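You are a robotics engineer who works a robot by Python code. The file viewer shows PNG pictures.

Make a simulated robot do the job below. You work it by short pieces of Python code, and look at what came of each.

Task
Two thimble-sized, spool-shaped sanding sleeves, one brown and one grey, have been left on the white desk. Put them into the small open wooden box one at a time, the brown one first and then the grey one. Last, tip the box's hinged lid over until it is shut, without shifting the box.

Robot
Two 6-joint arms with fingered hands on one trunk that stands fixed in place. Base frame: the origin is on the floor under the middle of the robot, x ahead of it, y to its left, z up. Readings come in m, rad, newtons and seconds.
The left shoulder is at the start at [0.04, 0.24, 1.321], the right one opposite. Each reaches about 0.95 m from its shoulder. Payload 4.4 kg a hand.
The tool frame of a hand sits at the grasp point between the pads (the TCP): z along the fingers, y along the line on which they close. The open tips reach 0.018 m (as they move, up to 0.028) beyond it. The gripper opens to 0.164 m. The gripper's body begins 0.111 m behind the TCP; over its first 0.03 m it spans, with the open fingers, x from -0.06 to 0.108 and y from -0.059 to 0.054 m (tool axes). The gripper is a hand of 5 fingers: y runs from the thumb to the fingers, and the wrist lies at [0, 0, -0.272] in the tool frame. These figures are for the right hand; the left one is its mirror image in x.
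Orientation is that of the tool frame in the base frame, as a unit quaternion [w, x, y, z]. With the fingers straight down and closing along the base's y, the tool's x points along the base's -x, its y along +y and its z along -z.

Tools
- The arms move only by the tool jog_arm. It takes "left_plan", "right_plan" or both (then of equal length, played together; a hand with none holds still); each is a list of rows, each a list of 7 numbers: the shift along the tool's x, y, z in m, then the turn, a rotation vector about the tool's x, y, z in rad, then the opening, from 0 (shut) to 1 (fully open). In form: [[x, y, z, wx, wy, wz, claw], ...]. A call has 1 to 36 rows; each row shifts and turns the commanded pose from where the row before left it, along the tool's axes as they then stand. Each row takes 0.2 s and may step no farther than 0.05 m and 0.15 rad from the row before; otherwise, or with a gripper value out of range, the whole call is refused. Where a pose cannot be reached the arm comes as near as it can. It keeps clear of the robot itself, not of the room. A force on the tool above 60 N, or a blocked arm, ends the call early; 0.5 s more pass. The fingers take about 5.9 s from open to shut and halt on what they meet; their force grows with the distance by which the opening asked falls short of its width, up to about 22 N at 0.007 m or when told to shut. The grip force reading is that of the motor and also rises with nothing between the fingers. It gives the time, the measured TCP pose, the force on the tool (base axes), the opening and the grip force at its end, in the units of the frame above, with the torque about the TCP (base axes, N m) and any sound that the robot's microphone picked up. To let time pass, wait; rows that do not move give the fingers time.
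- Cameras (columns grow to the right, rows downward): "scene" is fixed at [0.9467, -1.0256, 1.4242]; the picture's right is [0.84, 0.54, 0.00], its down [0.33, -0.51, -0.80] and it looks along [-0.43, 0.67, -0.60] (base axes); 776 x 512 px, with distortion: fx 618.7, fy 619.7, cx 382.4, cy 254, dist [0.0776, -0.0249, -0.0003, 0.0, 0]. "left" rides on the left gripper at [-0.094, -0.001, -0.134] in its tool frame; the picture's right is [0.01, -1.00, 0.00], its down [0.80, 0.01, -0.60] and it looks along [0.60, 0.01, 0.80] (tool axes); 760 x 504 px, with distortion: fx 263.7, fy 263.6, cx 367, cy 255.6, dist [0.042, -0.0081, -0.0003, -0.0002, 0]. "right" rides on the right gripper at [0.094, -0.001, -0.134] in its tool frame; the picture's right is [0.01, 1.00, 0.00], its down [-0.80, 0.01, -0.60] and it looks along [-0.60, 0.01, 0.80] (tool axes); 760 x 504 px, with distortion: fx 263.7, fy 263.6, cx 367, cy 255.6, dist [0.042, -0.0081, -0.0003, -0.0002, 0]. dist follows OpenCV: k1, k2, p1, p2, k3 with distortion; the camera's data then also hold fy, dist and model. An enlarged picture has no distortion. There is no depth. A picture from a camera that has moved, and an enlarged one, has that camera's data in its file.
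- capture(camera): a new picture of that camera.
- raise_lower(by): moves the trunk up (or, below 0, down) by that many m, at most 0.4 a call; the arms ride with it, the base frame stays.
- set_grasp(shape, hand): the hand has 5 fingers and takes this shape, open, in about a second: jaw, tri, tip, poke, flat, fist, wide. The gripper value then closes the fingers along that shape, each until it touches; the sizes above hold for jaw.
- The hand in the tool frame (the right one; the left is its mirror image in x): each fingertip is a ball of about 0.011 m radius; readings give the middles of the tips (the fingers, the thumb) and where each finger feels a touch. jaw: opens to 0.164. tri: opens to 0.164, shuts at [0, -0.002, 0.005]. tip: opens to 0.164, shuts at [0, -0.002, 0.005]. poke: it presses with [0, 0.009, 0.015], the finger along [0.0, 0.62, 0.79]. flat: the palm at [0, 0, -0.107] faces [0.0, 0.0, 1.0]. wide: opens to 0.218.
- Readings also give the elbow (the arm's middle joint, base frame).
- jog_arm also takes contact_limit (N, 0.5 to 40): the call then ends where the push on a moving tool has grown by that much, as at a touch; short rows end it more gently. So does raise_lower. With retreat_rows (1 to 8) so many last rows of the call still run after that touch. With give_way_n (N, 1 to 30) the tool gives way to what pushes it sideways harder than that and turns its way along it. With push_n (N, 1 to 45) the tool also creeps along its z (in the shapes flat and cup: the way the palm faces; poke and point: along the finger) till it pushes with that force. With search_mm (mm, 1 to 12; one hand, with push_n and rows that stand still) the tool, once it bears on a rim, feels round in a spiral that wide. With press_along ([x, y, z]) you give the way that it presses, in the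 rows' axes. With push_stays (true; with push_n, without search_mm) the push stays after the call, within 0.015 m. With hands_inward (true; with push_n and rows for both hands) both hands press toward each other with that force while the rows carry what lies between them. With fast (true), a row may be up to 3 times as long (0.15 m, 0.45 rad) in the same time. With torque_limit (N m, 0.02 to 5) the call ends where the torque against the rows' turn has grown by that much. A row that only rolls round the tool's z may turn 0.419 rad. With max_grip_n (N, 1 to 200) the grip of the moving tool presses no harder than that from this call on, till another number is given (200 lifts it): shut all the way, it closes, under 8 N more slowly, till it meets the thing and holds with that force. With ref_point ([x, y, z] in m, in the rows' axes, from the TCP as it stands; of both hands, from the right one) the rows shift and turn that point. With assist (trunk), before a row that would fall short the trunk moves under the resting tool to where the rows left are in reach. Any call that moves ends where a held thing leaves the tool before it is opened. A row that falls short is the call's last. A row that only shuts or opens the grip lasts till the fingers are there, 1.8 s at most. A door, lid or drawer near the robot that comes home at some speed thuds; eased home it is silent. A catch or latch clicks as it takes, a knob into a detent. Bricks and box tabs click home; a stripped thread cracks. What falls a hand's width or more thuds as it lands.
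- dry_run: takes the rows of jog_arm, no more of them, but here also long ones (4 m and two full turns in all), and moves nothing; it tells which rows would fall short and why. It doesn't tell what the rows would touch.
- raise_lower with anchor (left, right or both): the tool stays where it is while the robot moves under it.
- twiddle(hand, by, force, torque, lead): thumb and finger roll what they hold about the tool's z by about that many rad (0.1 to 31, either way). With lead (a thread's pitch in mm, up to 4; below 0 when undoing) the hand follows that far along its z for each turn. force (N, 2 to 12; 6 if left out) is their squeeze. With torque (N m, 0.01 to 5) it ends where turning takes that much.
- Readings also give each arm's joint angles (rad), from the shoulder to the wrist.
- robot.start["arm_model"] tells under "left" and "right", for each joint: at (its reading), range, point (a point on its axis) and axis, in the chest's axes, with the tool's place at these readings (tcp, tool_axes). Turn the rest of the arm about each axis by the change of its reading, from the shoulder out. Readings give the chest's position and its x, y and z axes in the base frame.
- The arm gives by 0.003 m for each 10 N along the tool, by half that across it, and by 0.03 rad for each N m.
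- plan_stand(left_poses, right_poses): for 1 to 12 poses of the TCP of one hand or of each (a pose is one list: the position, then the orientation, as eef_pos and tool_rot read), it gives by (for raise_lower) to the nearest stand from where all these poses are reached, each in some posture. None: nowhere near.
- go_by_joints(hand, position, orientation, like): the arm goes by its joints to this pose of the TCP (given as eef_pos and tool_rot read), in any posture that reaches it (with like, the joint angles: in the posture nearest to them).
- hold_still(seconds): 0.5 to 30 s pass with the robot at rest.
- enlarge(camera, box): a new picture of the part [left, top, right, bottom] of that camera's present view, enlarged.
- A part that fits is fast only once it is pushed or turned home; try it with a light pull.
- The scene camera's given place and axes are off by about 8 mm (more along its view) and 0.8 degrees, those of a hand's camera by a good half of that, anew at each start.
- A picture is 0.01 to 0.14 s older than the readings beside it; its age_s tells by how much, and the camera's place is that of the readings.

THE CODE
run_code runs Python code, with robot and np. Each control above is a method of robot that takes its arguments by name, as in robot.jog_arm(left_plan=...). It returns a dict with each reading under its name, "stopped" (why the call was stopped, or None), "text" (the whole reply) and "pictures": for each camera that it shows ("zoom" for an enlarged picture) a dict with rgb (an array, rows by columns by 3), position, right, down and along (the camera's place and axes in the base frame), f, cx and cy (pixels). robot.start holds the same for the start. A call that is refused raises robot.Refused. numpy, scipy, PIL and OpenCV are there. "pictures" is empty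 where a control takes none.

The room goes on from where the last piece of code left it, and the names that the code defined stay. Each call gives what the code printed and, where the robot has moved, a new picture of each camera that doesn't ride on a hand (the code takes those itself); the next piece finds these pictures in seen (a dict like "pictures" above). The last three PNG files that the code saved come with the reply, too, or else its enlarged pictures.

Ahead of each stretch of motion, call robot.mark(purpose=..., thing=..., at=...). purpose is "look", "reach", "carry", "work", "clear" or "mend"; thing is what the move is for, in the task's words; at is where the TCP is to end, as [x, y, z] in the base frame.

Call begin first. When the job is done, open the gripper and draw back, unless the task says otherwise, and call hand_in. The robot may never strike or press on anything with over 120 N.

Request:
begin()

```text
The code runs in /workdir/runs/start0.
time_s: 0.0
left_eef_pos: [0.6539, 0.2401, 0.9821]
left_tool_rot: [0.0, 0.0, 1.0, 0.002]
left_wrist_force: [-0.7, 0.2, 0.0]
left_ft_torque: [-0.01, 0.02, -0.05]
left_gripper_width: 0.164
left_grasp_force: 0.0
left_shape: jaw
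left_fingertips: [[-0.0436, 0.0932, 0.0061], [-0.0136, 0.093, 0.0052], [0.0146, 0.0936, 0.0058], [0.0432, 0.0932, 0.0064], [0.0001, -0.0977, 0.0033]]
left_joint angles: [0.939, 0.272, 0.0, 1.11, 0.316, -2.011, 1.737]
left_elbow: [0.3397, 0.2849, 1.1402]
right_eef_pos: [0.3639, -0.5496, 1.0095]
right_tool_rot: [-0.002, -0.001, 1.0, 0.002]
right_wrist_force: [0.3, -0.7, 0.1]
right_ft_torque: [0.01, 0.02, 0.0]
right_gripper_width: 0.1639
right_grasp_force: 0.0
right_shape: jaw
right_fingertips: [[0.0438, 0.0933, 0.0067], [0.0143, 0.093, 0.0068], [-0.0138, 0.0927, 0.0068], [-0.043, 0.0931, 0.0079], [0.0002, -0.0963, 0.0043]]
right_joint angles: [-0.15, 1.642, 0.0, 1.862, -1.545, 1.401, 1.82]
right_elbow: [0.0373, -0.5966, 1.3352]
trunk travel left (down, up): [-0.564, 0.178]
chest position: [0.009, -0.0034, 1.3183]
chest axes: [[0.9999, 0.0002, -0.014], [-0.0002, 1.0, 0.0024], [0.014, -0.0024, 0.9999]]
at 0 s; pictures: scene
```

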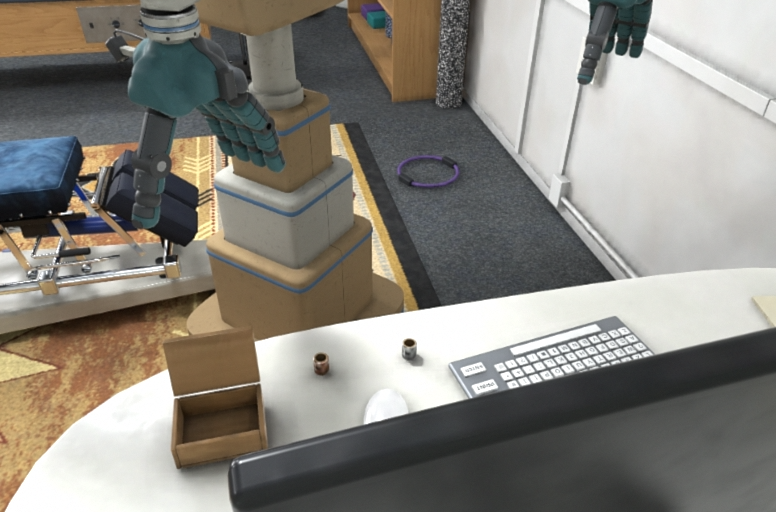

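```python
from PIL import Image
import cv2, json
print({k:(v if k not in('pictures',) else list(v)) for k,v in robot.start.items() if k!='text'})
z1=robot.enlarge(camera='scene',box=[140,300,320,480])['pictures']['zoom']
z2=robot.enlarge(camera='scene',box=[295,310,435,410])['pictures']['zoom']
r0=robot.capture(camera='right')['pictures']['right']
l0=robot.capture(camera='left')['pictures']['left']
Image.fromarray(z1['rgb']).save('z1.png');Image.fromarray(z2['rgb']).save('z2.png');Image.fromarray(np.vstack([r0['rgb'],l0['rgb']])).save('r0.png')
for z in (z1,z2,r0,l0,robot.start['pictures']['scene']): print({k:(v if k!='rgb' else v.shape) for k,v in z.items()})
```

```text
{'stopped': None, 'time_s': 0.0, 'left_eef_pos': [0.6539, 0.2401, 0.9821], 'left_tool_rot': [0.0, 0.0, 1.0, 0.002], 'left_wrist_force': [-0.7, 0.2, 0.0], 'left_ft_torque': [-0.01, 0.02, -0.05], 'left_gripper_width': 0.164, 'left_grasp_force': 0.0, 'left_shape': 'jaw', 'left_fingertips': [[-0.0436, 0.0932, 0.0061], [-0.0136, 0.093, 0.0052], [0.0146, 0.0936, 0.0058], [0.0432, 0.0932, 0.0064], [0.0001, -0.0977, 0.0033]], 'left_joint angles': [0.939, 0.272, 0.0, 1.11, 0.316, -2.011, 1.737], 'left_elbow': [0.3397, 0.2849, 1.1402], 'right_eef_pos': [0.3639, -0.5496, 1.0095], 'right_tool_rot': [-0.002, -0.001, 1.0, 0.002], 'right_wrist_force': [0.3, -0.7, 0.1], 'right_ft_torque': [0.01, 0.02, 0.0], 'right_gripper_width': 0.1639, 'right_grasp_force': 0.0, 'right_shape': 'jaw', 'right_fingertips': [[0.0438, 0.0933, 0.0067], [0.0143, 0.093, 0.0068], [-0.0138, 0.0927, 0.0068], [-0.043, 0.0931, 0.0079], [0.0002, -0.0963, 0.0043]], 'right_joint angles': [-0.15, 1.642, 0.0, 1.862, -1.545, 1.401, 1.82], 'right_elbow': [0.0373, -0.5966, 1.3352], 'trunk travel left (down, up)': [-0.564, 0.178], 'chest position': [0.009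, -0.0034, 1.3183], 'chest axes': [[0.9999, 0.0002, -0.014], [-0.0002, 1.0, 0.0024], [0.014, -0.0024, 0.9999]], 'pictures': ['scene', 'right', 'left'], 'arm_model': {'left': {'at': [0.93969, 0.27314, 0.0, 1.1102, 0.31608, -2.00992, 1.73608], 'range': [[-1.15192, 2.96706], [-0.40143, 2.56563], [0.0, 0.0], [0.03491, 2.51327], [-2.86234, 2.86234], [-2.00713, 2.00713], [-3.00197, 3.00197]], 'point': [[0.0123, 0.1736, -0.0048], [0.0295, 0.243, 0.0034], [0.1154, 0.2586, -0.0567], [0.3341, 0.2878, -0.1732], [0.4409, 0.2798, -0.1532], [0.6372, 0.2472, -0.055], [0.6383, 0.247, -0.11]], 'axis': [[0.0017, -0.9561, -0.2932], [0.5855, -0.2367, 0.7754], [0.0, 0.0, 0.0], [-0.0201, -0.9604, -0.278], [-0.8847, 0.1466, -0.4425], [-0.1639, -0.9865, 0.0009], [-0.0188, 0.004, 0.9998]], 'slides': [False, False, False, False, False, False, False], 'tcp': [0.6423, 0.2461, -0.327], 'tool_axes': [[-0.9998, -0.0007, -0.0188], [-0.0006, 1.0, -0.004], [0.0188, -0.004, -0.9998]]}, 'right': {'at': [-0.1508, 1.64201, 0.0, 1.86174, -1.54427, 1.4008, 1.81985], 'range': [[-1.15192, 2.96706], [-0.40143, 2.56563], [0.0, 0.0], [0.03491, 2.51327], [-2.86234, 2.86234], [-2.00713, 2.00713], [-3.00197, 3.00197]], 'point': [[0.0123, -0.1672, -0.004], [0.0091, -0.2391, -0.0036], [0.0055, -0.3448, 0.0044], [0.0274, -0.5929, 0.019], [0.1352, -0.5973, 0.004], [0.3478, -0.5434, -0.0301], [0.3487, -0.5436, -0.0851]], 'axis': [[-0.0018, -0.9546, 0.2979], [-0.9895, 0.0448, 0.1376], [0.0, 0.0, 0.0], [0.1405, 0.0703, 0.9876], [0.9578, 0.243, -0.1536], [-0.247, 0.969, -0.007], [0.017, -0.0029, -0.9999]], 'slides': [False, False, False, False, False, False, False], 'tcp': [0.3524, -0.5442, -0.3021], 'tool_axes': [[-0.9999, -0.0006, -0.017], [-0.0006, 1.0, -0.0029], [0.017, -0.0029, -0.9999]]}}}
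{'position': array([ 0.9467, -1.0256,  1.4242]), 'right': array([0.8413, 0.5405, 0.    ]), 'down': array([ 0.3258, -0.5071, -0.798 ]), 'along': array([-0.4313,  0.6714, -0.6027]), 'f': 1784.2, 'cx': 822.5, 'cy': -131.2, 'age_s': 0.096, 'rgb': (513, 776, 3)}
{'position': array([ 0.9467, -1.0256,  1.4242]), 'right': array([0.8413, 0.5405, 0.    ]), 'down': array([ 0.3258, -0.5071, -0.798 ]), 'along': array([-0.4313,  0.6714, -0.6027]), 'f': 3198.8, 'cx': 477.5, 'cy': -288.6, 'age_s': 0.096, 'rgb': (513, 776, 3)}
{'position': array([ 0.2701, -0.5512,  1.143 ]), 'right': array([-0.0133,  0.9999,  0.0027]), 'down': array([0.8029, 0.009 , 0.596 ]), 'along': array([ 0.5959,  0.0101, -0.803 ]), 'f': 263.7, 'cx': 367.0, 'cy': 255.6, 'fy': 263.6, 'dist': array([ 0.042 , -0.0081, -0.0003, -0.0002,  0.    ]), 'model': 'radial', 'age_s': 0.032, 'rgb': (504, 760, 3)}
{'position': array([0.7468, 0.2397, 1.1164]), 'right': array([-1.150e-02, -9.999e-01, -9.000e-04]), 'down': array([-0.7995,  0.0087,  0.6006]), 'along': array([-0.6005,  0.0076, -0.7995]), 'f': 263.7, 'cx': 367.0, 'cy': 255.6, 'fy': 263.6, 'dist': array([ 0.042 , -0.0081, -0.0003, -0.0002,  0.    ]), 'model': 'radial', 'age_s': 0.021, 'rgb': (504, 760, 3)}
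{'position': array([ 0.9467, -1.0256,  1.4242]), 'right': array([0.8413, 0.5405, 0.    ]), 'down': array([ 0.3258, -0.5071, -0.798 ]), 'along': array([-0.4313,  0.6714, -0.6027]), 'f': 618.7, 'cx': 382.4, 'cy': 254.0, 'fy': 619.7, 'dist': array([ 0.0776, -0.0249, -0.0003,  0.    ,  0.    ]), 'model': 'radial', 'age_s': 0.096, 'rgb': (512, 776, 3)}
at 0 s; pictures: z1.png, z2.png, r0.png
```

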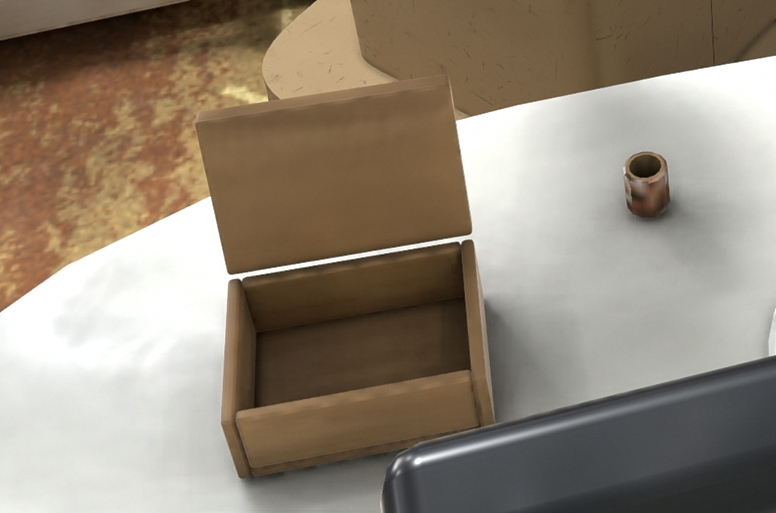

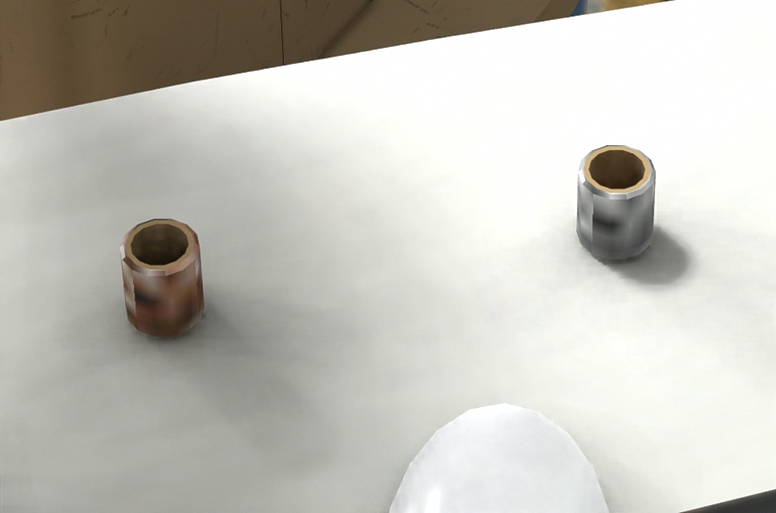

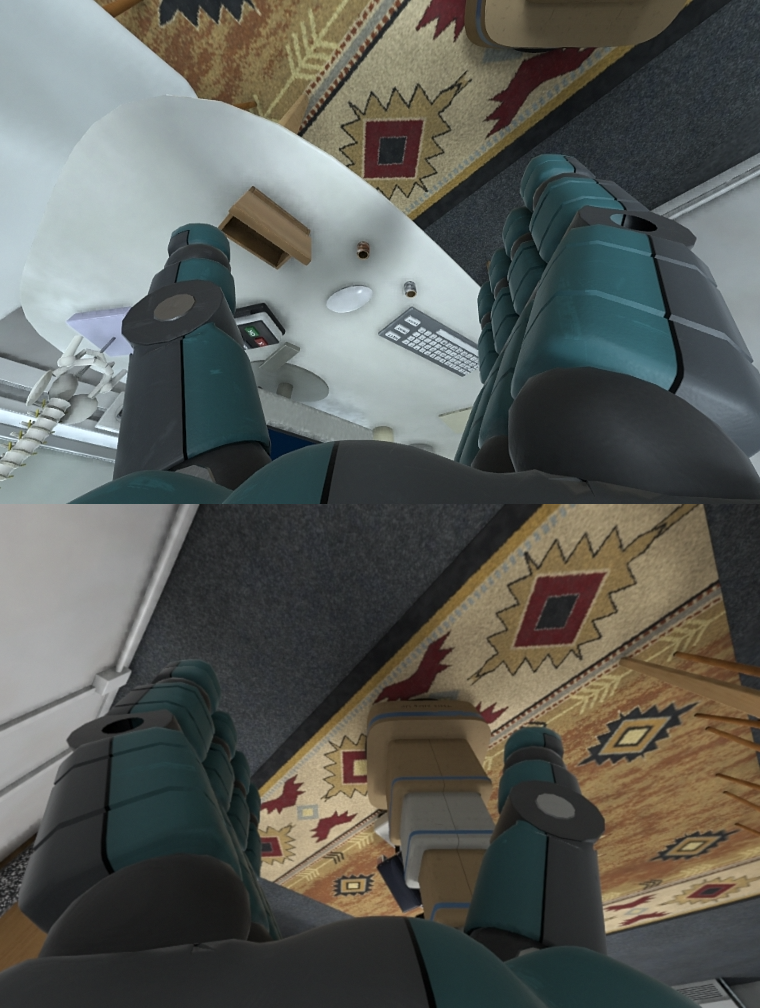

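```python
z3=robot.enlarge(camera='right',box=[200,170,340,285])['pictures']['zoom']
z4=robot.enlarge(camera='right',box=[320,230,440,320])['pictures']['zoom']
z5=robot.enlarge(camera='right',box=[150,250,480,470])['pictures']['zoom']
for n,z in (('z3',z3),('z4',z4),('z5',z5)):
    Image.fromarray(z['rgb']).save(n+'.png'); print({k:(v if k!='rgb' else v.shape) for k,v in z.items()})
```

```text
{'position': array([ 0.2701, -0.5512,  1.143 ]), 'right': array([-0.0133,  0.9999,  0.0027]), 'down': array([0.8029, 0.009 , 0.596 ]), 'along': array([ 0.5959,  0.0101, -0.803 ]), 'f': 1161.4, 'cx': 801.1, 'cy': 375.1, 'age_s': 0.032, 'rgb': (505, 760, 3)}
{'position': array([ 0.2701, -0.5512,  1.143 ]), 'right': array([-0.0133,  0.9999,  0.0027]), 'down': array([0.8029, 0.009 , 0.596 ]), 'along': array([ 0.5959,  0.0101, -0.803 ]), 'f': 1480.6, 'cx': 307.4, 'cy': 143.5, 'age_s': 0.032, 'rgb': (505, 760, 3)}
{'position': array([ 0.2701, -0.5512,  1.143 ]), 'right': array([-0.0133,  0.9999,  0.0027]), 'down': array([0.8029, 0.009 , 0.596 ]), 'along': array([ 0.5959,  0.0101, -0.803 ]), 'f': 618.5, 'cx': 496.8, 'cy': 13.1, 'age_s': 0.032, 'rgb': (505, 760, 3)}
at 0 s; pictures: z3.png, z4.png, z5.png
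```

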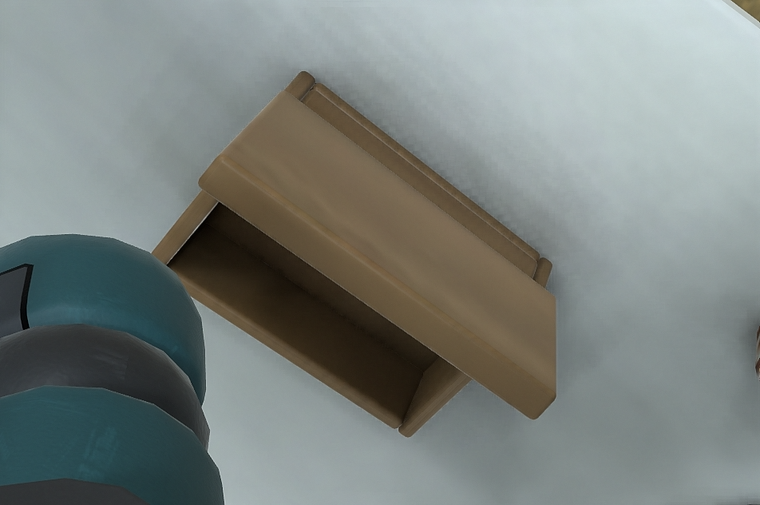

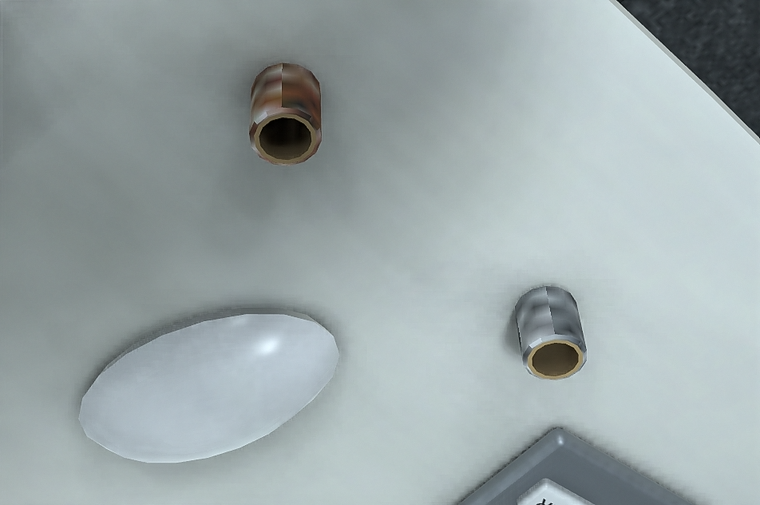

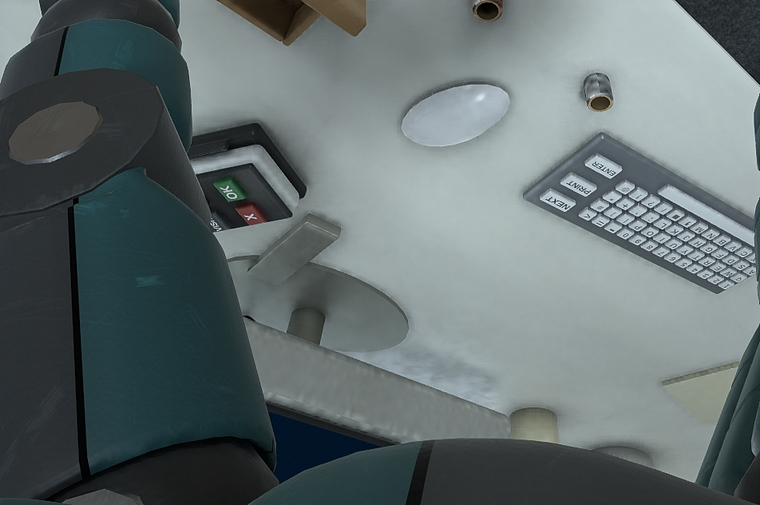

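```python
def ray(c,u,v):
    if 'dist' in c:
        K=np.array([[c['f'],0,c['cx']],[0,c['fy'],c['cy']],[0,0,1]])
        x,y=cv2.undistortPoints(np.array([[[u,v]]],float),K,np.array(c['dist']))[0,0]
    else: x,y=(u-c['cx'])/c['f'],(v-c['cy'])/c['f']
    d=np.array(c['along'])+x*np.array(c['right'])+y*np.array(c['down'])
    return np.array(c['position'],float),d/np.linalg.norm(d)
def tri(*rs):
    A=np.zeros((3,3));b=np.zeros(3)
    for o,d in rs:
        M=np.eye(3)-np.outer(d,d);A+=M;b+=M@o
    p=np.linalg.solve(A,b)
    return p,[float(np.linalg.norm(np.cross(p-o,d))) for o,d in rs]
def onz(r,z):
    o,d=r;return o+d*(z-o[2])/d[2]
def proj(c,p):
    q=np.array(p)-c['position'];z=q@c['along'];x=q@c['right']/z;y=q@c['down']/z
    if 'dist' in c:
        k=c['dist'];r2=x*x+y*y;s=1+k[0]*r2+k[1]*r2*r2
        return np.array([c['cx']+c['f']*x*s,c['cy']+c['fy']*y*s])
    return np.array([c['cx']+c['f']*x,c['cy']+c['f']*y])
np.set_printoptions(precision=4,suppress=True)
s0=robot.start['pictures']['scene']
pairs={'brown top':((z2,160,244),(z4,285,139)),'grey top':((z2,616,169),(z4,555,358)),
'lid top R':((z1,447,78),(z3,537,417)),'lid top L':((z1,197,122),(z3,200,184)),
'front top R':((z1,487,370),(z3,407,435)),
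'kbd corner':((s0,448.5,363.5),(z4,560,427)),
}
for k,(a,b) in pairs.items(): print(k,*tri(ray(*a),ray(*b)))
# fingertips in scene
from scipy.spatial.transform import Rotation as Rot
def Rq(q): return Rot.from_quat([q[1],q[2],q[3],q[0]]).as_matrix()
def qR(R):
    q=Rot.from_matrix(R).as_quat();return [q[3],q[0],q[1],q[2]]
for h in ('left','right'):
    R=Rq(robot.start[h+'_tool_rot']);p=np.array(robot.start[h+'_eef_pos'])
    for t in robot.start[h+'_fingertips']: print(h,proj(s0,p+R@t))
z6=robot.enlarge(camera='scene',box=[110,110,310,240])['pictures']['zoom']
z7=robot.enlarge(camera='scene',box=[540,0,690,100])['pictures']['zoom']
for n,z,h in (('z6',z6,'right'),('z7',z7,'left')):
    im=z['rgb'].copy()
    R=Rq(robot.start[h+'_tool_rot']);p=np.array(robot.start[h+'_eef_pos'])
    for t in robot.start[h+'_fingertips']:
        P=p+R@t;u=proj(z,P);cv2.circle(im,tuple(int(a) for a in u),int(0.011*z['f']/((P-z['position'])@z['along'])),(255,0,0),1)
    Image.fromarray(im).save(n+'.png')
```

```text
brown top [ 0.5407 -0.5542  0.7754] [0.0008737357942460408, 0.0008737357942459407]
grey top [ 0.6321 -0.4613  0.7764] [0.00163435899881086, 0.0016343589988108496]
lid top R [ 0.4911 -0.6275  0.8678] [3.16570181909554e-05, 3.16570181908552e-05]
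lid top L [ 0.4154 -0.7066  0.8657] [0.0011511225513064025, 0.0011511225513065985]
front top R [ 0.564  -0.6997  0.7903] [0.0018715305222882384, 0.0018715305222882905]
kbd corner [ 0.6908 -0.4489  0.755 ] [0.0006059919897854779, 0.0006059919897855309]
left [638.9556  51.8234]
left [624.0319  48.887 ]
left [610.248   46.7601]
left [596.4249  44.7761]
left [587.082   77.1691]
right [231.4186 145.8898]
right [246.6142 151.3703]
right [261.4425 156.6632]
right [277.668  162.7906]
right [147.5362 214.5825]
at 0 s; pictures: z6.png, z7.png
```

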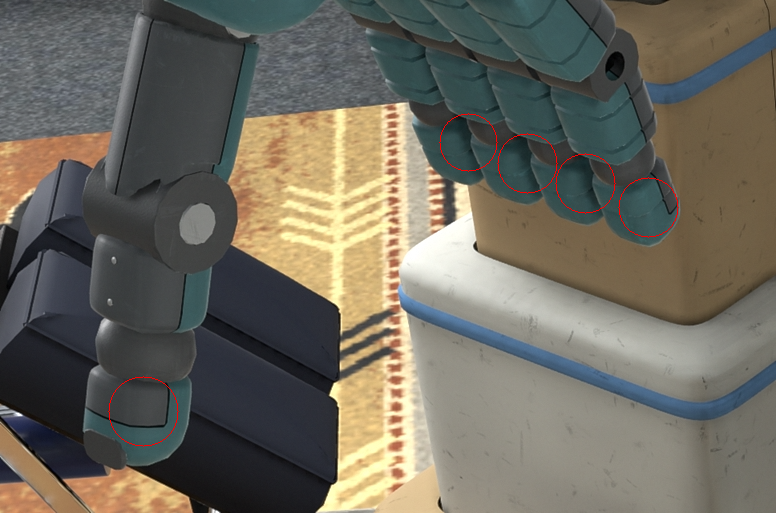

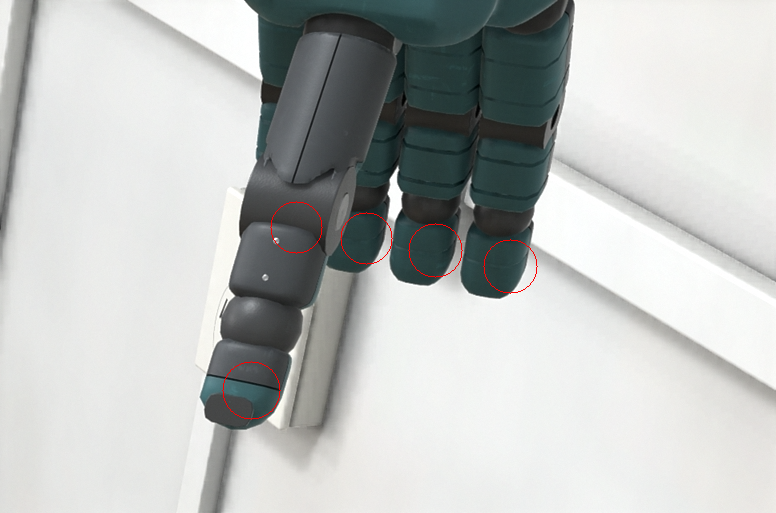

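```python
print('rim FR',*tri(ray(z1,480,371),ray(z3,406,433)))
print('lid bottom R',*tri(ray(z1,470,232),ray(z3,555,296)))
print('lid bottom L',*tri(ray(z1,228,270),ray(z3,284,91)))
for zz in (0.79,0.795,0.80):
  print(zz)
  for n,(u,v) in dict(BL=(229,281),BR=(472,240),FR=(486,372),FL=(221,418),iBL=(243,287),iBR=(461,250),iFR=(470,370),iFL=(238,410)).items():
    print('  ',n,onz(ray(z1,u,v),zz))
for zz in (0.745,0.75):
  print(zz,'bottom FL',onz(ray(z1,238,478),zz),'bottom BL',onz(ray(z3,303,70),zz),'bottom BR',onz(ray(z3,553,263),zz))
  print(' brown bottom',onz(ray(z2,165,312),zz),onz(ray(z4,286,92),zz))
  print(' grey bottom',onz(ray(z2,614,237),zz),onz(ray(z4,546,309),zz))
b=np.array([0.5407,-0.5542,0.7754]);g=np.array([0.6321,-0.4613,0.7764])
print('dia',81/z2['f']*((b-z2['position'])@z2['along']),74/z4['f']*((b-z4['position'])@z4['along']),78/z2['f']*((g-z2['position'])@z2['along']))
print('mouse',[onz(ray(z4,*p),0.76) for p in ((80,410),(340,350),(230,312),(190,460))])
print('kbd',[onz(ray(z5,*p),0.755) for p in ((602,132),(523,195),(720,292))])
print('monitor base',[onz(ray(z5,*p),0.755) for p in ((305,318),(408,325))])
print('desk edge',[onz(ray(s0,*p),0.75) for p in ((100,405),(165,371),(260,340),(440,307),(640,277))])
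for zz in (1.0,1.05,1.1,1.15,1.2): print('monitor top',zz,onz(ray(s0,235,458),zz),onz(ray(s0,775,333),zz))
```

```text
rim FR [ 0.5624 -0.7007  0.7903] [0.0007958955579782495, 0.0007958955579782981]
lid bottom R [ 0.5018 -0.6382  0.7828] [0.0007496600863333453, 0.0007496600863334412]
lid bottom L [ 0.4236 -0.7166  0.7834] [0.00013014284024702905, 0.0001301428402469565]
0.79
   BL [ 0.4343 -0.7239  0.79  ]
   BR [ 0.5104 -0.6463  0.79  ]
   FR [ 0.5651 -0.6989  0.79  ]
   FL [ 0.4872 -0.7766  0.79  ]
   iBL [ 0.4422 -0.7229  0.79  ]
   iBR [ 0.5102 -0.6536  0.79  ]
   iFR [ 0.5586 -0.7018  0.79  ]
   iFL [ 0.4902 -0.77    0.79  ]
0.795
   BL [ 0.4384 -0.7263  0.795 ]
   BR [ 0.5139 -0.6493  0.795 ]
   FR [ 0.5681 -0.7015  0.795 ]
   FL [ 0.4908 -0.7785  0.795 ]
   iBL [ 0.4462 -0.7252  0.795 ]
   iBR [ 0.5137 -0.6565  0.795 ]
   iFR [ 0.5617 -0.7044  0.795 ]
   iFL [ 0.4938 -0.772   0.795 ]
0.8
   BL [ 0.4424 -0.7286  0.8   ]
   BR [ 0.5173 -0.6523  0.8   ]
   FR [ 0.5711 -0.704   0.8   ]
   FL [ 0.4945 -0.7805  0.8   ]
   iBL [ 0.4502 -0.7276  0.8   ]
   iBR [ 0.5171 -0.6595  0.8   ]
   iFR [ 0.5647 -0.7069  0.8   ]
   iFL [ 0.4974 -0.774   0.8   ]
0.745 bottom FL [ 0.4844 -0.7763  0.745 ] bottom BL [ 0.4319 -0.7256  0.745 ] bottom BR [ 0.511  -0.6457  0.745 ]
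 brown bottom [ 0.5385 -0.5532  0.745 ] [ 0.5446 -0.5535  0.745 ]
 grey bottom [ 0.6303 -0.4599  0.745 ] [ 0.6397 -0.4581  0.745 ]
0.75 bottom FL [ 0.4878 -0.7782  0.75  ] bottom BL [ 0.4299 -0.7235  0.75  ] bottom BR [ 0.508  -0.6445  0.75  ]
 brown bottom [ 0.5415 -0.5567  0.75  ] [ 0.5412 -0.5534  0.75  ]
 grey bottom [ 0.6326 -0.4641  0.75  ] [ 0.6351 -0.4592  0.75  ]
dia 0.022350143528823307 0.02281090433607997 0.022067334838064275
mouse [array([ 0.6786, -0.6292,  0.76  ]), array([ 0.6466, -0.5334,  0.76  ]), array([ 0.6284, -0.5726,  0.76  ]), array([ 0.7057, -0.5893,  0.76  ])]
kbd [array([ 0.692 , -0.4486,  0.755 ]), array([ 0.7841, -0.5171,  0.755 ]), array([ 0.9636, -0.2784,  0.755 ])]
monitor base [array([ 1.0277, -0.776 ,  0.755 ]), array([ 1.0438, -0.6507,  0.755 ])]
desk edge [array([ 0.3263, -0.7642,  0.75  ]), array([ 0.3523, -0.6768,  0.75  ]), array([ 0.4247, -0.5577,  0.75  ]), array([ 0.6199, -0.3439,  0.75  ]), array([ 0.8684, -0.0921,  0.75  ])]
monitor top 1.0 [ 0.6893 -0.8391  1.    ] [ 1.0247 -0.456   1.    ]
monitor top 1.05 [ 0.7196 -0.8611  1.05  ] [ 1.0155 -0.5232  1.05  ]
monitor top 1.1 [ 0.7499 -0.8831  1.1   ] [ 1.0063 -0.5903  1.1   ]
monitor top 1.15 [ 0.7803 -0.9051  1.15  ] [ 0.9971 -0.6574  1.15  ]
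monitor top 1.2 [ 0.8106 -0.927   1.2   ] [ 0.9879 -0.7246  1.2   ]
at 0 s; pictures: none, as the robot has not moved
```

```python
U=np.array([0.70,0.714,0]);U/=np.linalg.norm(U);W=np.array([U[1],-U[0],0]);Z=np.array([0,0,1.])
BC=np.array([0.4993,-0.7114,0.79])
R0=np.diag([-1.,1,-1])
def Ryaw(a): return Rot.from_euler('z',a,degrees=True).as_matrix()@R0
def pose(p,R): return [float(x) for x in list(p)+qR(R)]
for nm,ps in dict(brown0=[pose([.541,-.554,.772],Ryaw(0))],brown=[pose([.541,-.554,.772],Ryaw(-44))],grey=[pose([.632,-.461,.772],Ryaw(-44))],grey0=[pose([.632,-.461,.772],Ryaw(0))],box=[pose([.5,-.712,.778],Ryaw(-44))],boxhi=[pose([.51,-.72,.90],Ryaw(-44))],
   all=[pose([.541,-.554,.772],Ryaw(0)),pose([.632,-.461,.772],Ryaw(0)),pose([.51,-.72,.778],Ryaw(-44)),pose([.52,-.73,.90],Ryaw(-44))]).items():
    print(nm,robot.plan_stand(right_poses=ps)['text'])
def rows_between(p0,Ra,p1,Rb,n,claw):
    out=[];rv=Rot.from_matrix(Ra.T@Rb).as_rotvec()/n;R=Ra.copy()
    for i in range(n):
        out.append([float(x) for x in list(R.T@((np.array(p1)-p0)/n))+list(rv)+[claw]]);R=R@Rot.from_rotvec(rv).as_matrix()
    return out
p0=np.array(robot.start['right_eef_pos']);Ra=Rq(robot.start['right_tool_rot'])
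for p,a in (([.541,-.554,.772],0),([.632,-.461,.772],0),([.5,-.712,.778],-44)):
    print(robot.dry_run(right_plan=rows_between(p0,Ra,p,Ryaw(a),8,1.0))['text'])
```

```text
brown0 by: -0.4
brown by: -0.4
grey by: -0.2
grey0 by: -0.2
box by: -0.3
boxhi by: None
all by: None
every row is in reach
right fingertips at the last pose, as now bent (base frame): [[0.496, -0.46, 0.766], [0.525, -0.46, 0.766], [0.553, -0.46, 0.766], [0.582, -0.46, 0.766], [0.538, -0.649, 0.769]]
right hand would fall short: row 8 (row 8: the arm is stretched; short by 0.004 m and 0.0 rad; the last pose is in reach with the trunk moved by -0.15 m; with assist the robot looks for a place from which the rows are in reach)
right fingertips at the last pose, as now bent (base frame): [[0.587, -0.367, 0.766], [0.616, -0.367, 0.766], [0.644, -0.367, 0.766], [0.673, -0.367, 0.766], [0.629, -0.556, 0.769]]
right hand would fall short: row 8 (row 8: the arm is stretched; short by 0.029 m and 0.07 rad; the last pose is in reach with the trunk moved by -0.1 m; with assist the robot looks for a place from which the rows are in reach)
right fingertips at the last pose, as now bent (base frame): [[0.531, -0.615, 0.772], [0.552, -0.635, 0.772], [0.572, -0.654, 0.772], [0.593, -0.674, 0.772], [0.431, -0.78, 0.775]]
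at 0 s; pictures: scene
```

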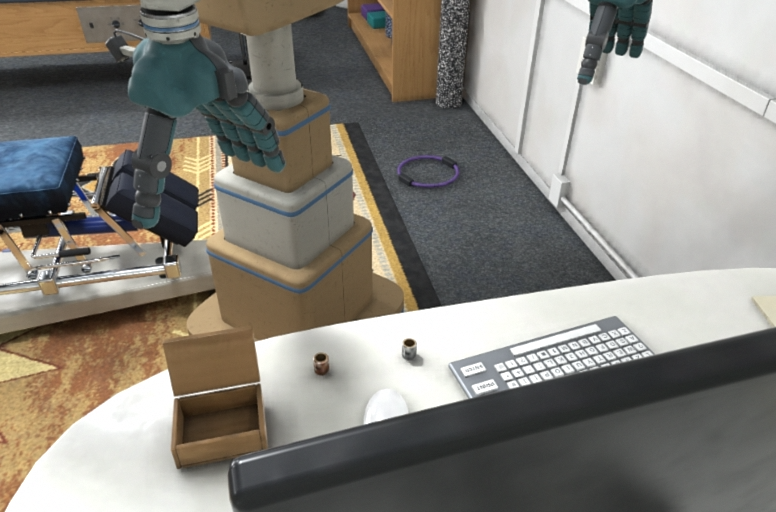

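```python
from scipy.optimize import least_squares
AM=robot.start['arm_model']['right']
def fk(q,cp,cR):
    R=np.eye(3);t=np.zeros(3);pts=[]
    for i in range(7):
        a=np.array(AM['axis'][i]);p=np.array(AM['point'][i])
        pts.append(cp+cR@(R@p+t))
        if np.linalg.norm(a)<.5: continue
        Ri=Rot.from_rotvec(a/np.linalg.norm(a)*(q[i]-AM['at'][i])).as_matrix()
        t=R@(p-Ri@p)+t;R=R@Ri
    return cp+cR@(R@np.array(AM['tcp'])+t), cR@R@np.array(AM['tool_axes']), np.array(pts)
cp=np.array(robot.start['chest position']);cR=np.array(robot.start['chest axes']).T
q0=np.array(robot.start['right_joint angles'])
print(fk(q0,cp,cR))
idx=[0,1,3,4,5,6];lo=np.array(AM['range'])[idx,0];hi=np.array(AM['range'])[idx,1]
def ik(p,R,dz,qi=q0):
    def f(x):
        q=np.zeros(7);q[idx]=x;P,RR,_=fk(q,cp+[0,0,dz],cR)
        return np.r_[P-p,0.3*Rot.from_matrix(RR.T@R).as_rotvec()]
    s=least_squares(f,np.clip(qi[idx],lo+1e-3,hi-1e-3),bounds=(lo,hi));return s.x,np.linalg.norm(s.fun)
for dz in (0,-.1,-.15,-.2,-.25,-.3):
    print(dz)
    for nm,p,a in (('brown',[.541,-.554,.772],-20),('grey',[.632,-.461,.772],-44),('greyhi',[.632,-.461,.85],-44),('box',[.5,-.712,.778],-44),('boxhi',[.5,-.712,.84],-44),('boxhi2',[.5,-.712,.90],-44)):
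        x,e=ik(np.array(p),Ryaw(a),dz);print('  ',nm,x.round(2),round(e,4))
print('wall',onz(ray(s0,465,100),0),onz(ray(s0,620,270),0))
for p in ([.5,-.712,.84],[.5,-.712,.88],[.51,-.72,.84],[.52,-.73,.84],[.55,-.68,.84]):
    print(p,robot.plan_stand(right_poses=[pose(p,Ryaw(-44))])['text'],robot.dry_run(right_plan=rows_between(p0,Ra,p,Ryaw(-44),8,1.0))['text'].split('\n')[0])
```

```text
(array([ 0.3575, -0.5468,  1.0102]), array([[-0.9996, -0.0013, -0.0303],
       [-0.0013,  1.    , -0.0012],
       [ 0.0303, -0.0012, -0.9996]]), array([[ 0.0213, -0.1706,  1.3137],
       [ 0.0181, -0.2425,  1.314 ],
       [ 0.0147, -0.3482,  1.3218],
       [ 0.0369, -0.5963,  1.3355],
       [ 0.1445, -0.6006,  1.3191],
       [ 0.3566, -0.5465,  1.2823],
       [ 0.3567, -0.5466,  1.2273]]))
0
   brown [ 0.54  0.67  0.82 -2.53  1.45  1.63] 0.0
   grey [ 0.98  0.48  0.18 -2.73  1.2   2.03] 0.0007
   greyhi [ 0.81  0.54  0.74 -2.7   1.58  2.17] 0.0
   box [ 0.76  0.84  0.18 -2.44  1.17  1.61] 0.0175
   boxhi [ 0.84  0.9   0.18 -2.47  1.3   1.6 ] 0.0009
   boxhi2 [ 0.68  0.98  0.59 -2.37  1.53  1.76] 0.0
-0.1
   brown [ 0.53  0.78  1.1  -2.44  1.68  1.74] 0.0
   grey [ 0.81  0.56  0.8  -2.69  1.64  2.18] 0.0
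   greyhi [ 0.84  0.62  0.95 -2.64  1.82  2.23] 0.0
   box [ 0.7   0.95  0.5  -2.4   1.47  1.73] 0.0
   boxhi [ 0.67  1.02  0.68 -2.34  1.62  1.8 ] 0.0
   boxhi2 [ 0.7   1.08  0.76 -2.31  1.74  1.84] 0.0
-0.15
   brown [ 0.55  0.84  1.17 -2.38  1.78  1.78] 0.0
   grey [ 0.82  0.6   0.9  -2.66  1.76  2.21] 0.0
   greyhi [ 0.89  0.65  0.99 -2.62  1.92  2.24] 0.0
   box [ 0.67  1.01  0.66 -2.35  1.6   1.79] 0.0
   boxhi [ 0.7   1.07  0.75 -2.32  1.72  1.83] 0.0
   boxhi2 [ 0.76  1.13  0.78 -2.31  1.82  1.84] 0.0
-0.2
   brown [ 0.59  0.89  1.23 -2.33  1.87  1.82] 0.0
   grey [ 0.86  0.63  0.97 -2.63  1.86  2.23] 0.0
   greyhi [ 0.95  0.68  1.01 -2.6   2.    2.25] 0.0
   box [ 0.69  1.06  0.74 -2.32  1.7   1.83] 0.0
   boxhi [ 0.75  1.12  0.78 -2.31  1.81  1.84] 0.0
   boxhi2 [ 0.85  1.16  0.77 -2.34  1.91  1.83] 0.0
-0.25
   brown [ 0.65  0.94  1.25 -2.29  1.95  1.84] 0.0
   grey [ 0.92  0.67  1.01 -2.61  1.95  2.25] 0.0
   greyhi [ 1.08  0.7   0.88 -2.62  2.01  2.2 ] 0.0187
   box [ 0.73  1.11  0.78 -2.31  1.79  1.84] 0.0
   boxhi [ 0.83  1.15  0.78 -2.34  1.89  1.83] 0.0
   boxhi2 [ 0.97  1.18  0.72 -2.41  1.98  1.79] 0.0
-0.3
   brown [ 0.7   1.    1.27 -2.23  2.01  1.86] 0.0073
   grey [ 1.    0.69  0.97 -2.6   2.01  2.24] 0.0078
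   greyhi [ 1.29  0.7   0.62 -2.71  2.01  2.11] 0.0306
   box [ 0.81  1.15  0.78 -2.33  1.87  1.84] 0.0
   boxhi [ 0.95  1.17  0.73 -2.4   1.96  1.8 ] 0.0
   boxhi2 [ 1.18  1.17  0.55 -2.58  2.01  1.69] 0.0042
wall [-0.4582  2.0234  0.    ] [0.7106 0.9487 0.    ]
[0.5, -0.712, 0.84] by: None right hand would fall short: row 8 (row 8: the arm is stretched; short by 0.005 m and 0.017 rad; the last pose is in reach with the trunk moved by -0.05 m; with assist the robot looks for a place from which the rows are in reach)
[0.5, -0.712, 0.88] by: None every row is in reach
[0.51, -0.72, 0.84] by: None right hand would fall short: row 8 (row 8: the arm is stretched; short by 0.019 m and 0.052 rad; the last pose is in reach with the trunk moved by -0.1 m; with assist the robot looks for a place from which the rows are in reach)
[0.52, -0.73, 0.84] by: None right hand would fall short: row 8 (row 8: the arm is stretched; short by 0.033 m and 0.087 rad; the last pose is in reach with the trunk moved by -0.15 m; with assist the robot looks for a place from which the rows are in reach)
[0.55, -0.68, 0.84] by: None right hand would fall short: row 8 (row 8: the arm is stretched; short by 0.02 m and 0.052 rad; the last pose is in reach with the trunk moved by -0.1 m; with assist the robot looks for a place from which the rows are in reach)
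at 0 s; pictures: scene
```

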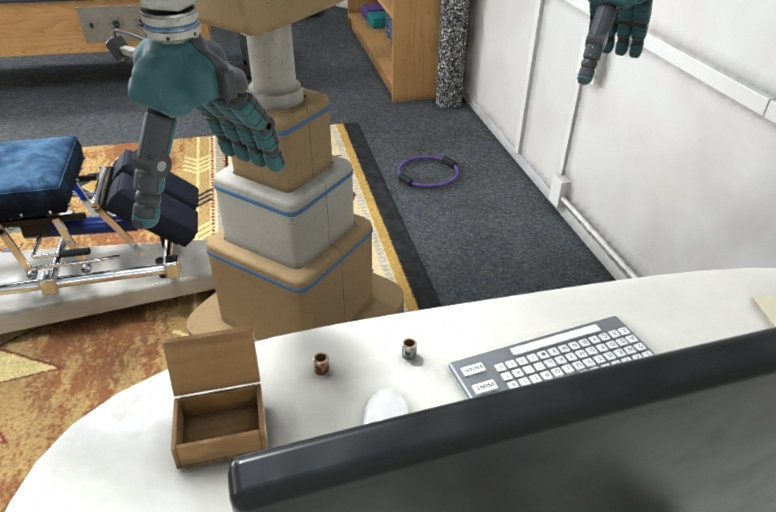

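```python
robot.mark(purpose='reach',thing='brown sanding sleeve',at=[0.541,-0.554,0.772])
r=robot.set_grasp(shape='tip',hand='right');print(r['text'])
r=robot.raise_lower(by=-0.12);print(r['text'])
c1=robot.capture(camera='right')['pictures']['right'];Image.fromarray(c1['rgb']).save('c1.png')
z=robot.enlarge(camera='scene',box=[80,60,380,330])['pictures']['zoom'];Image.fromarray(z['rgb']).save('z.png')
```

```text
time_s: 0.9
left_eef_pos: [0.6535, 0.24, 0.9824]
left_tool_rot: [0.0, -0.001, 1.0, 0.002]
left_wrist_force: [0.2, 1.7, -0.2]
left_ft_torque: [0.01, 0.01, 0.05]
left_gripper_width: 0.164
left_grasp_force: 0.1
left_shape: jaw
left_fingertips: [[-0.0436, 0.0932, 0.0061], [-0.0136, 0.093, 0.0052], [0.0146, 0.0936, 0.0058], [0.0432, 0.0932, 0.0064], [0.0001, -0.0977, 0.0033]]
left_joint angles: [0.939, 0.272, 0.0, 1.112, 0.316, -2.012, 1.737]
left_elbow: [0.3383, 0.2833, 1.1402]
right_eef_pos: [0.363, -0.5491, 1.0095]
right_tool_rot: [-0.003, -0.002, 1.0, 0.003]
right_wrist_force: [-0.6, -0.7, -1.1]
right_ft_torque: [0.02, 0.04, 0.02]
right_gripper_width: 0.1639
right_grasp_force: 0.1
right_shape: tip
right_fingertips: [[0.0438, 0.0933, 0.0067], [0.0143, 0.093, 0.0068], [-0.0138, 0.0927, 0.0068], [-0.043, 0.0931, 0.0079], [0.0002, -0.0963, 0.0043]]
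right_joint angles: [-0.15, 1.641, 0.0, 1.862, -1.545, 1.403, 1.819]
right_elbow: [0.0393, -0.5958, 1.3321]
trunk travel left (down, up): [-0.564, 0.178]
chest position: [0.009, -0.0035, 1.3183]
chest axes: [[0.9999, 0.0, -0.014], [0.0, 1.0, 0.0025], [0.014, -0.0025, 0.9999]]
time_s: 2.9
left_eef_pos: [0.6527, 0.2418, 0.8567]
left_tool_rot: [-0.004, 0.0, 1.0, -0.001]
left_wrist_force: [0.6, -0.4, 1.0]
left_ft_torque: [0.03, -0.01, 0.0]
left_gripper_width: 0.164
left_grasp_force: 0.1
left_shape: jaw
left_fingertips: [[-0.0436, 0.0932, 0.0061], [-0.0136, 0.093, 0.0052], [0.0146, 0.0936, 0.0058], [0.0432, 0.0932, 0.0064], [0.0001, -0.0977, 0.0033]]
left_joint angles: [0.944, 0.281, 0.0, 1.14, 0.326, -2.023, 1.745]
left_elbow: [0.3474, 0.2861, 1.0151]
right_eef_pos: [0.3634, -0.5498, 0.8886]
right_tool_rot: [-0.002, -0.002, 1.0, 0.003]
right_wrist_force: [-0.3, -0.1, 0.3]
right_ft_torque: [0.0, -0.01, -0.02]
right_gripper_width: 0.1639
right_grasp_force: 0.1
right_shape: tip
right_fingertips: [[0.0438, 0.0933, 0.0067], [0.0143, 0.093, 0.0068], [-0.0138, 0.0927, 0.0068], [-0.043, 0.0931, 0.0079], [0.0002, -0.0963, 0.0043]]
right_joint angles: [-0.243, 1.784, 0.0, 1.871, -1.438, 1.246, 1.806]
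right_elbow: [0.0481, -0.5879, 1.257]
trunk travel left (down, up): [-0.444, 0.298]
chest position: [0.0158, -0.0033, 1.1968]
chest axes: [[0.9991, 0.0001, -0.0425], [0.0, 1.0, 0.0024], [0.0425, -0.0024, 0.9991]]
at 3 s; pictures: scene, c1.png, z.png
```

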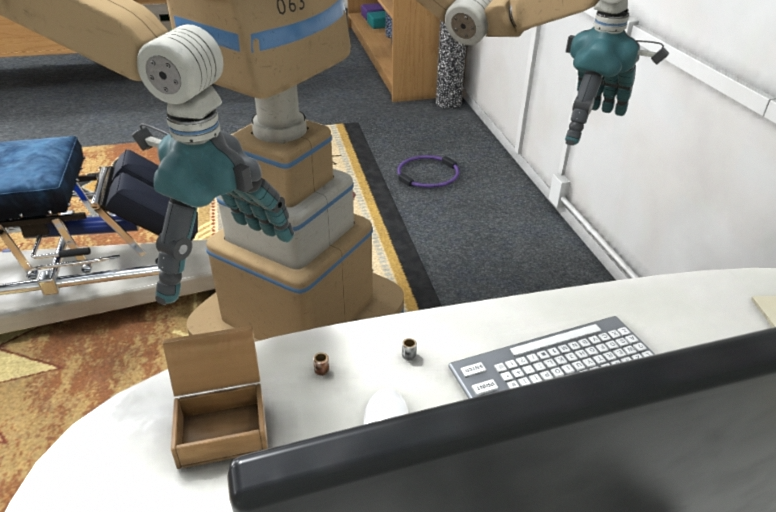

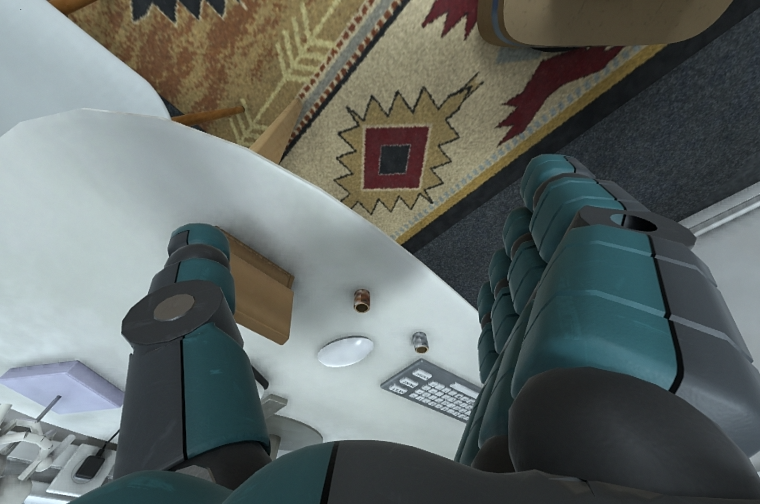

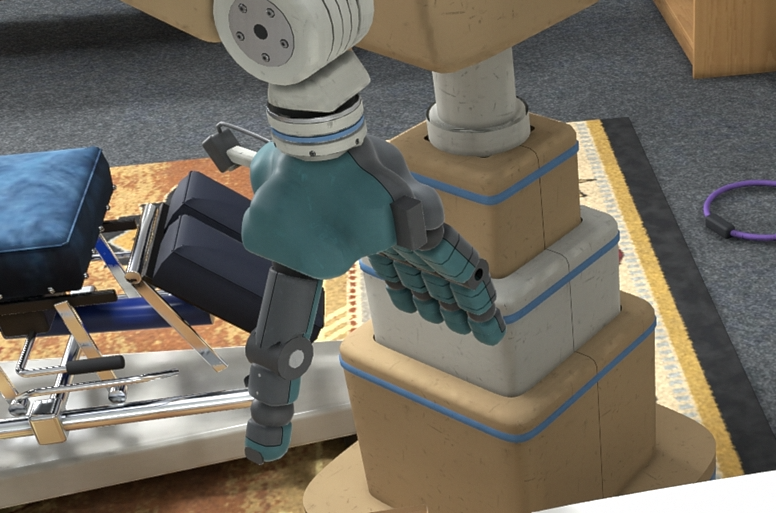

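```python
from scipy.interpolate import CubicSpline, PchipInterpolator
from scipy.spatial.transform import Slerp
last=r
def cur(): return np.array(last['right_eef_pos']),Rq(last['right_tool_rot'])
def bez(P,t):
    P=[np.array(p,float) for p in P]
    while len(P)>1: P=[(1-t)*a+t*b for a,b in zip(P[:-1],P[1:])]
    return P[0]
def ease(t): return t*t*(3-2*t)
def path(ctrl,R1,n,rot_span=(0,1)):
    p,R=cur();P=[p]+list(ctrl)
    ts=np.linspace(0,1,400);pts=np.array([bez(P,t) for t in ts]);s=np.r_[0,np.cumsum(np.linalg.norm(np.diff(pts,axis=0),axis=1))];s/=s[-1]
    rv=Rot.from_matrix(R.T@R1).as_rotvec();out=[]
    for i in range(1,n+1):
        e=ease(i/n);t=np.interp(e,s,ts);k=ease(np.clip((i/n-rot_span[0])/(rot_span[1]-rot_span[0]),0,1))
        out.append((bez(P,t),R@Rot.from_rotvec(rv*k).as_matrix()))
    return out
def torows(poses,claw):
    p,R=cur();rows=[]
    for i,(p1,R1) in enumerate(poses):
        c=claw[i] if hasattr(claw,'__len__') else claw
        rows.append([float(x) for x in list(R.T@(p1-p))+list(Rot.from_matrix(R.T@R1).as_rotvec())+[c]]);p,R=p1,R1
    return rows
def show(r): print('\n'.join(l for l in r['text'].split('\n') if not l.startswith('left_') and not l.startswith('chest axes')))
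def go(rows,**k):
    global last
    last=robot.jog_arm(right_plan=rows,**k);show(last);return last
def snap(n,cam='right',box=None):
    c=robot.capture(camera=cam)['pictures'][cam] if box is None else robot.enlarge(camera=cam,box=[int(b) for b in box])['pictures']['zoom']
    Image.fromarray(c['rgb']).save(n+'.png');return c
z8=snap('z8','right',[330,275,450,365])
ps=path([[0.45,-0.535,0.895],[0.538,-0.548,0.895],[0.541,-0.554,0.85]],Ryaw(-15),18)
rows=torows(ps,0.32)
d=robot.dry_run(right_plan=rows)['text'];print(d)
if d.startswith('every'):
    go(rows)
    c2=snap('c2');z9=snap('z9','scene',[200,200,450,400])
```

```text
every row is in reach
right fingertips at the last pose, as now bent (base frame): [[0.521, -0.452, 0.844], [0.549, -0.46, 0.844], [0.576, -0.467, 0.844], [0.604, -0.475, 0.845], [0.513, -0.646, 0.848]]
time_s: 7.5
right_eef_pos: [0.5377, -0.5514, 0.8522]
right_tool_rot: [0.001, 0.131, 0.991, -0.002]
right_wrist_force: [-0.8, 0.7, 0.2]
right_ft_torque: [0.0, -0.03, 0.0]
right_gripper_width: 0.0518
right_grasp_force: 0.1
right_shape: tip
right_fingertips: [[0.0428, 0.0377, 0.0059], [0.0142, 0.0369, 0.0061], [-0.0139, 0.0369, 0.0059], [-0.043, 0.0374, 0.0062], [0.0003, -0.0403, 0.0038]]
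right_joint angles: [0.576, 0.925, 0.0, 1.285, -2.279, 1.899, 1.768]
right_elbow: [0.2174, -0.5029, 1.0338]
right joints allow a turn about the tool's z of: [1.222, -4.712]
trunk travel left (down, up): [-0.444, 0.298]
chest position: [0.0193, -0.0018, 1.1963]
at 8 s; pictures: scene, z8.png, c2.png, z9.png
```

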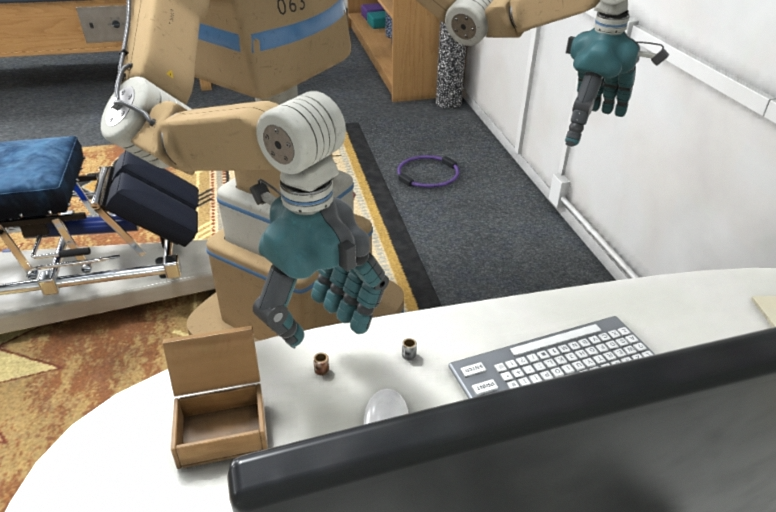

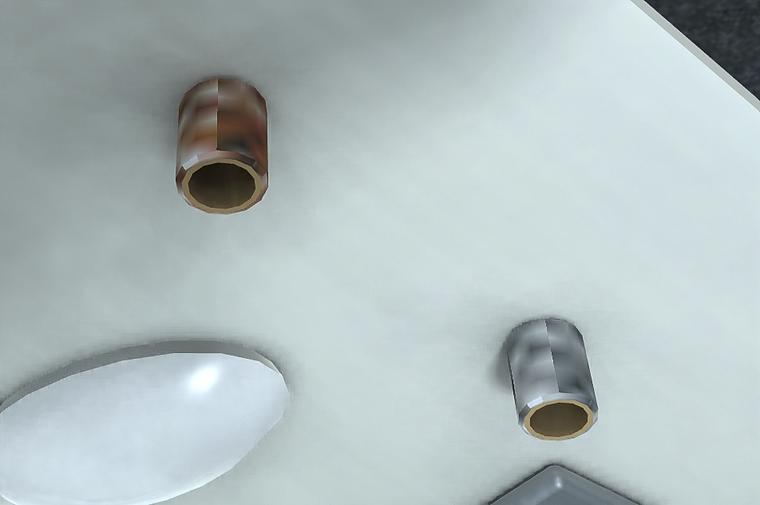

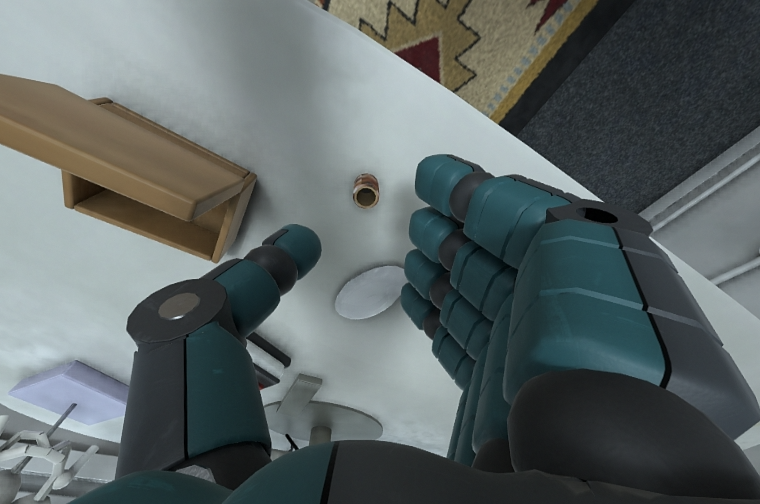

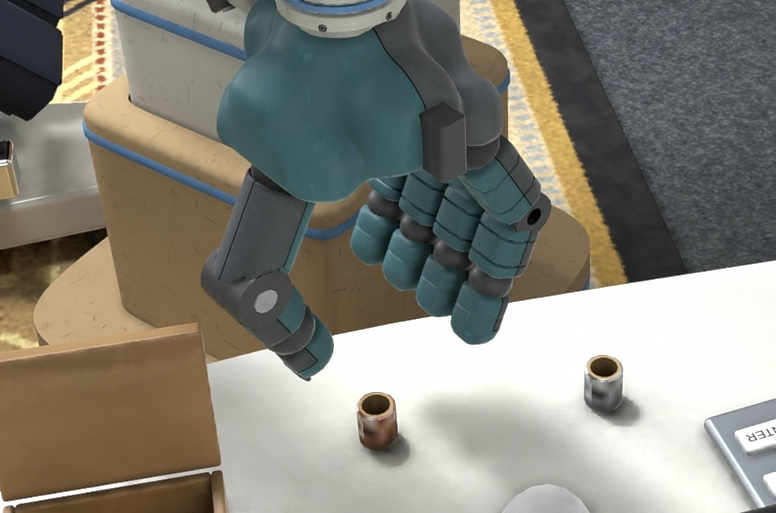

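```python
st2=last
z10=snap('z10','right',[0,60,290,280]);z11=snap('z11','right',[250,130,490,300]);z12=snap('z12','scene',[245,270,400,385])
for z in (z8,z10,z11,z12): print({k:(v if k!='rgb' else v.shape) for k,v in z.items()})
```

```text
{'position': array([ 0.2714, -0.5505,  1.0238]), 'right': array([-0.0142,  0.9999,  0.0026]), 'down': array([0.8021, 0.0098, 0.5971]), 'along': array([ 0.597 ,  0.0106, -0.8021]), 'f': 1488.5, 'cx': 251.0, 'cy': -109.2, 'age_s': 0.033, 'rgb': (505, 760, 3)}
{'position': array([ 0.447 , -0.5291,  0.9844]), 'right': array([ 0.2492,  0.9685, -0.0029]), 'down': array([ 0.7745, -0.1975,  0.601 ]), 'along': array([ 0.5815, -0.1521, -0.7992]), 'f': 617.4, 'cx': 877.3, 'cy': 447.5, 'age_s': 0.019, 'rgb': (505, 760, 3)}
{'position': array([ 0.447 , -0.5291,  0.9844]), 'right': array([ 0.2492,  0.9685, -0.0029]), 'down': array([ 0.7745, -0.1975,  0.601 ]), 'along': array([ 0.5815, -0.1521, -0.7992]), 'f': 788.3, 'cx': 371.1, 'cy': 371.9, 'age_s': 0.019, 'rgb': (505, 760, 3)}
{'position': array([ 0.9467, -1.0256,  1.4242]), 'right': array([0.8413, 0.5405, 0.    ]), 'down': array([ 0.3258, -0.5071, -0.798 ]), 'along': array([-0.4313,  0.6714, -0.6027]), 'f': 2772.6, 'cx': 655.3, 'cy': -71.4, 'age_s': 0.084, 'rgb': (513, 776, 3)}
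at 8 s; pictures: z10.png, z11.png, z12.png
```

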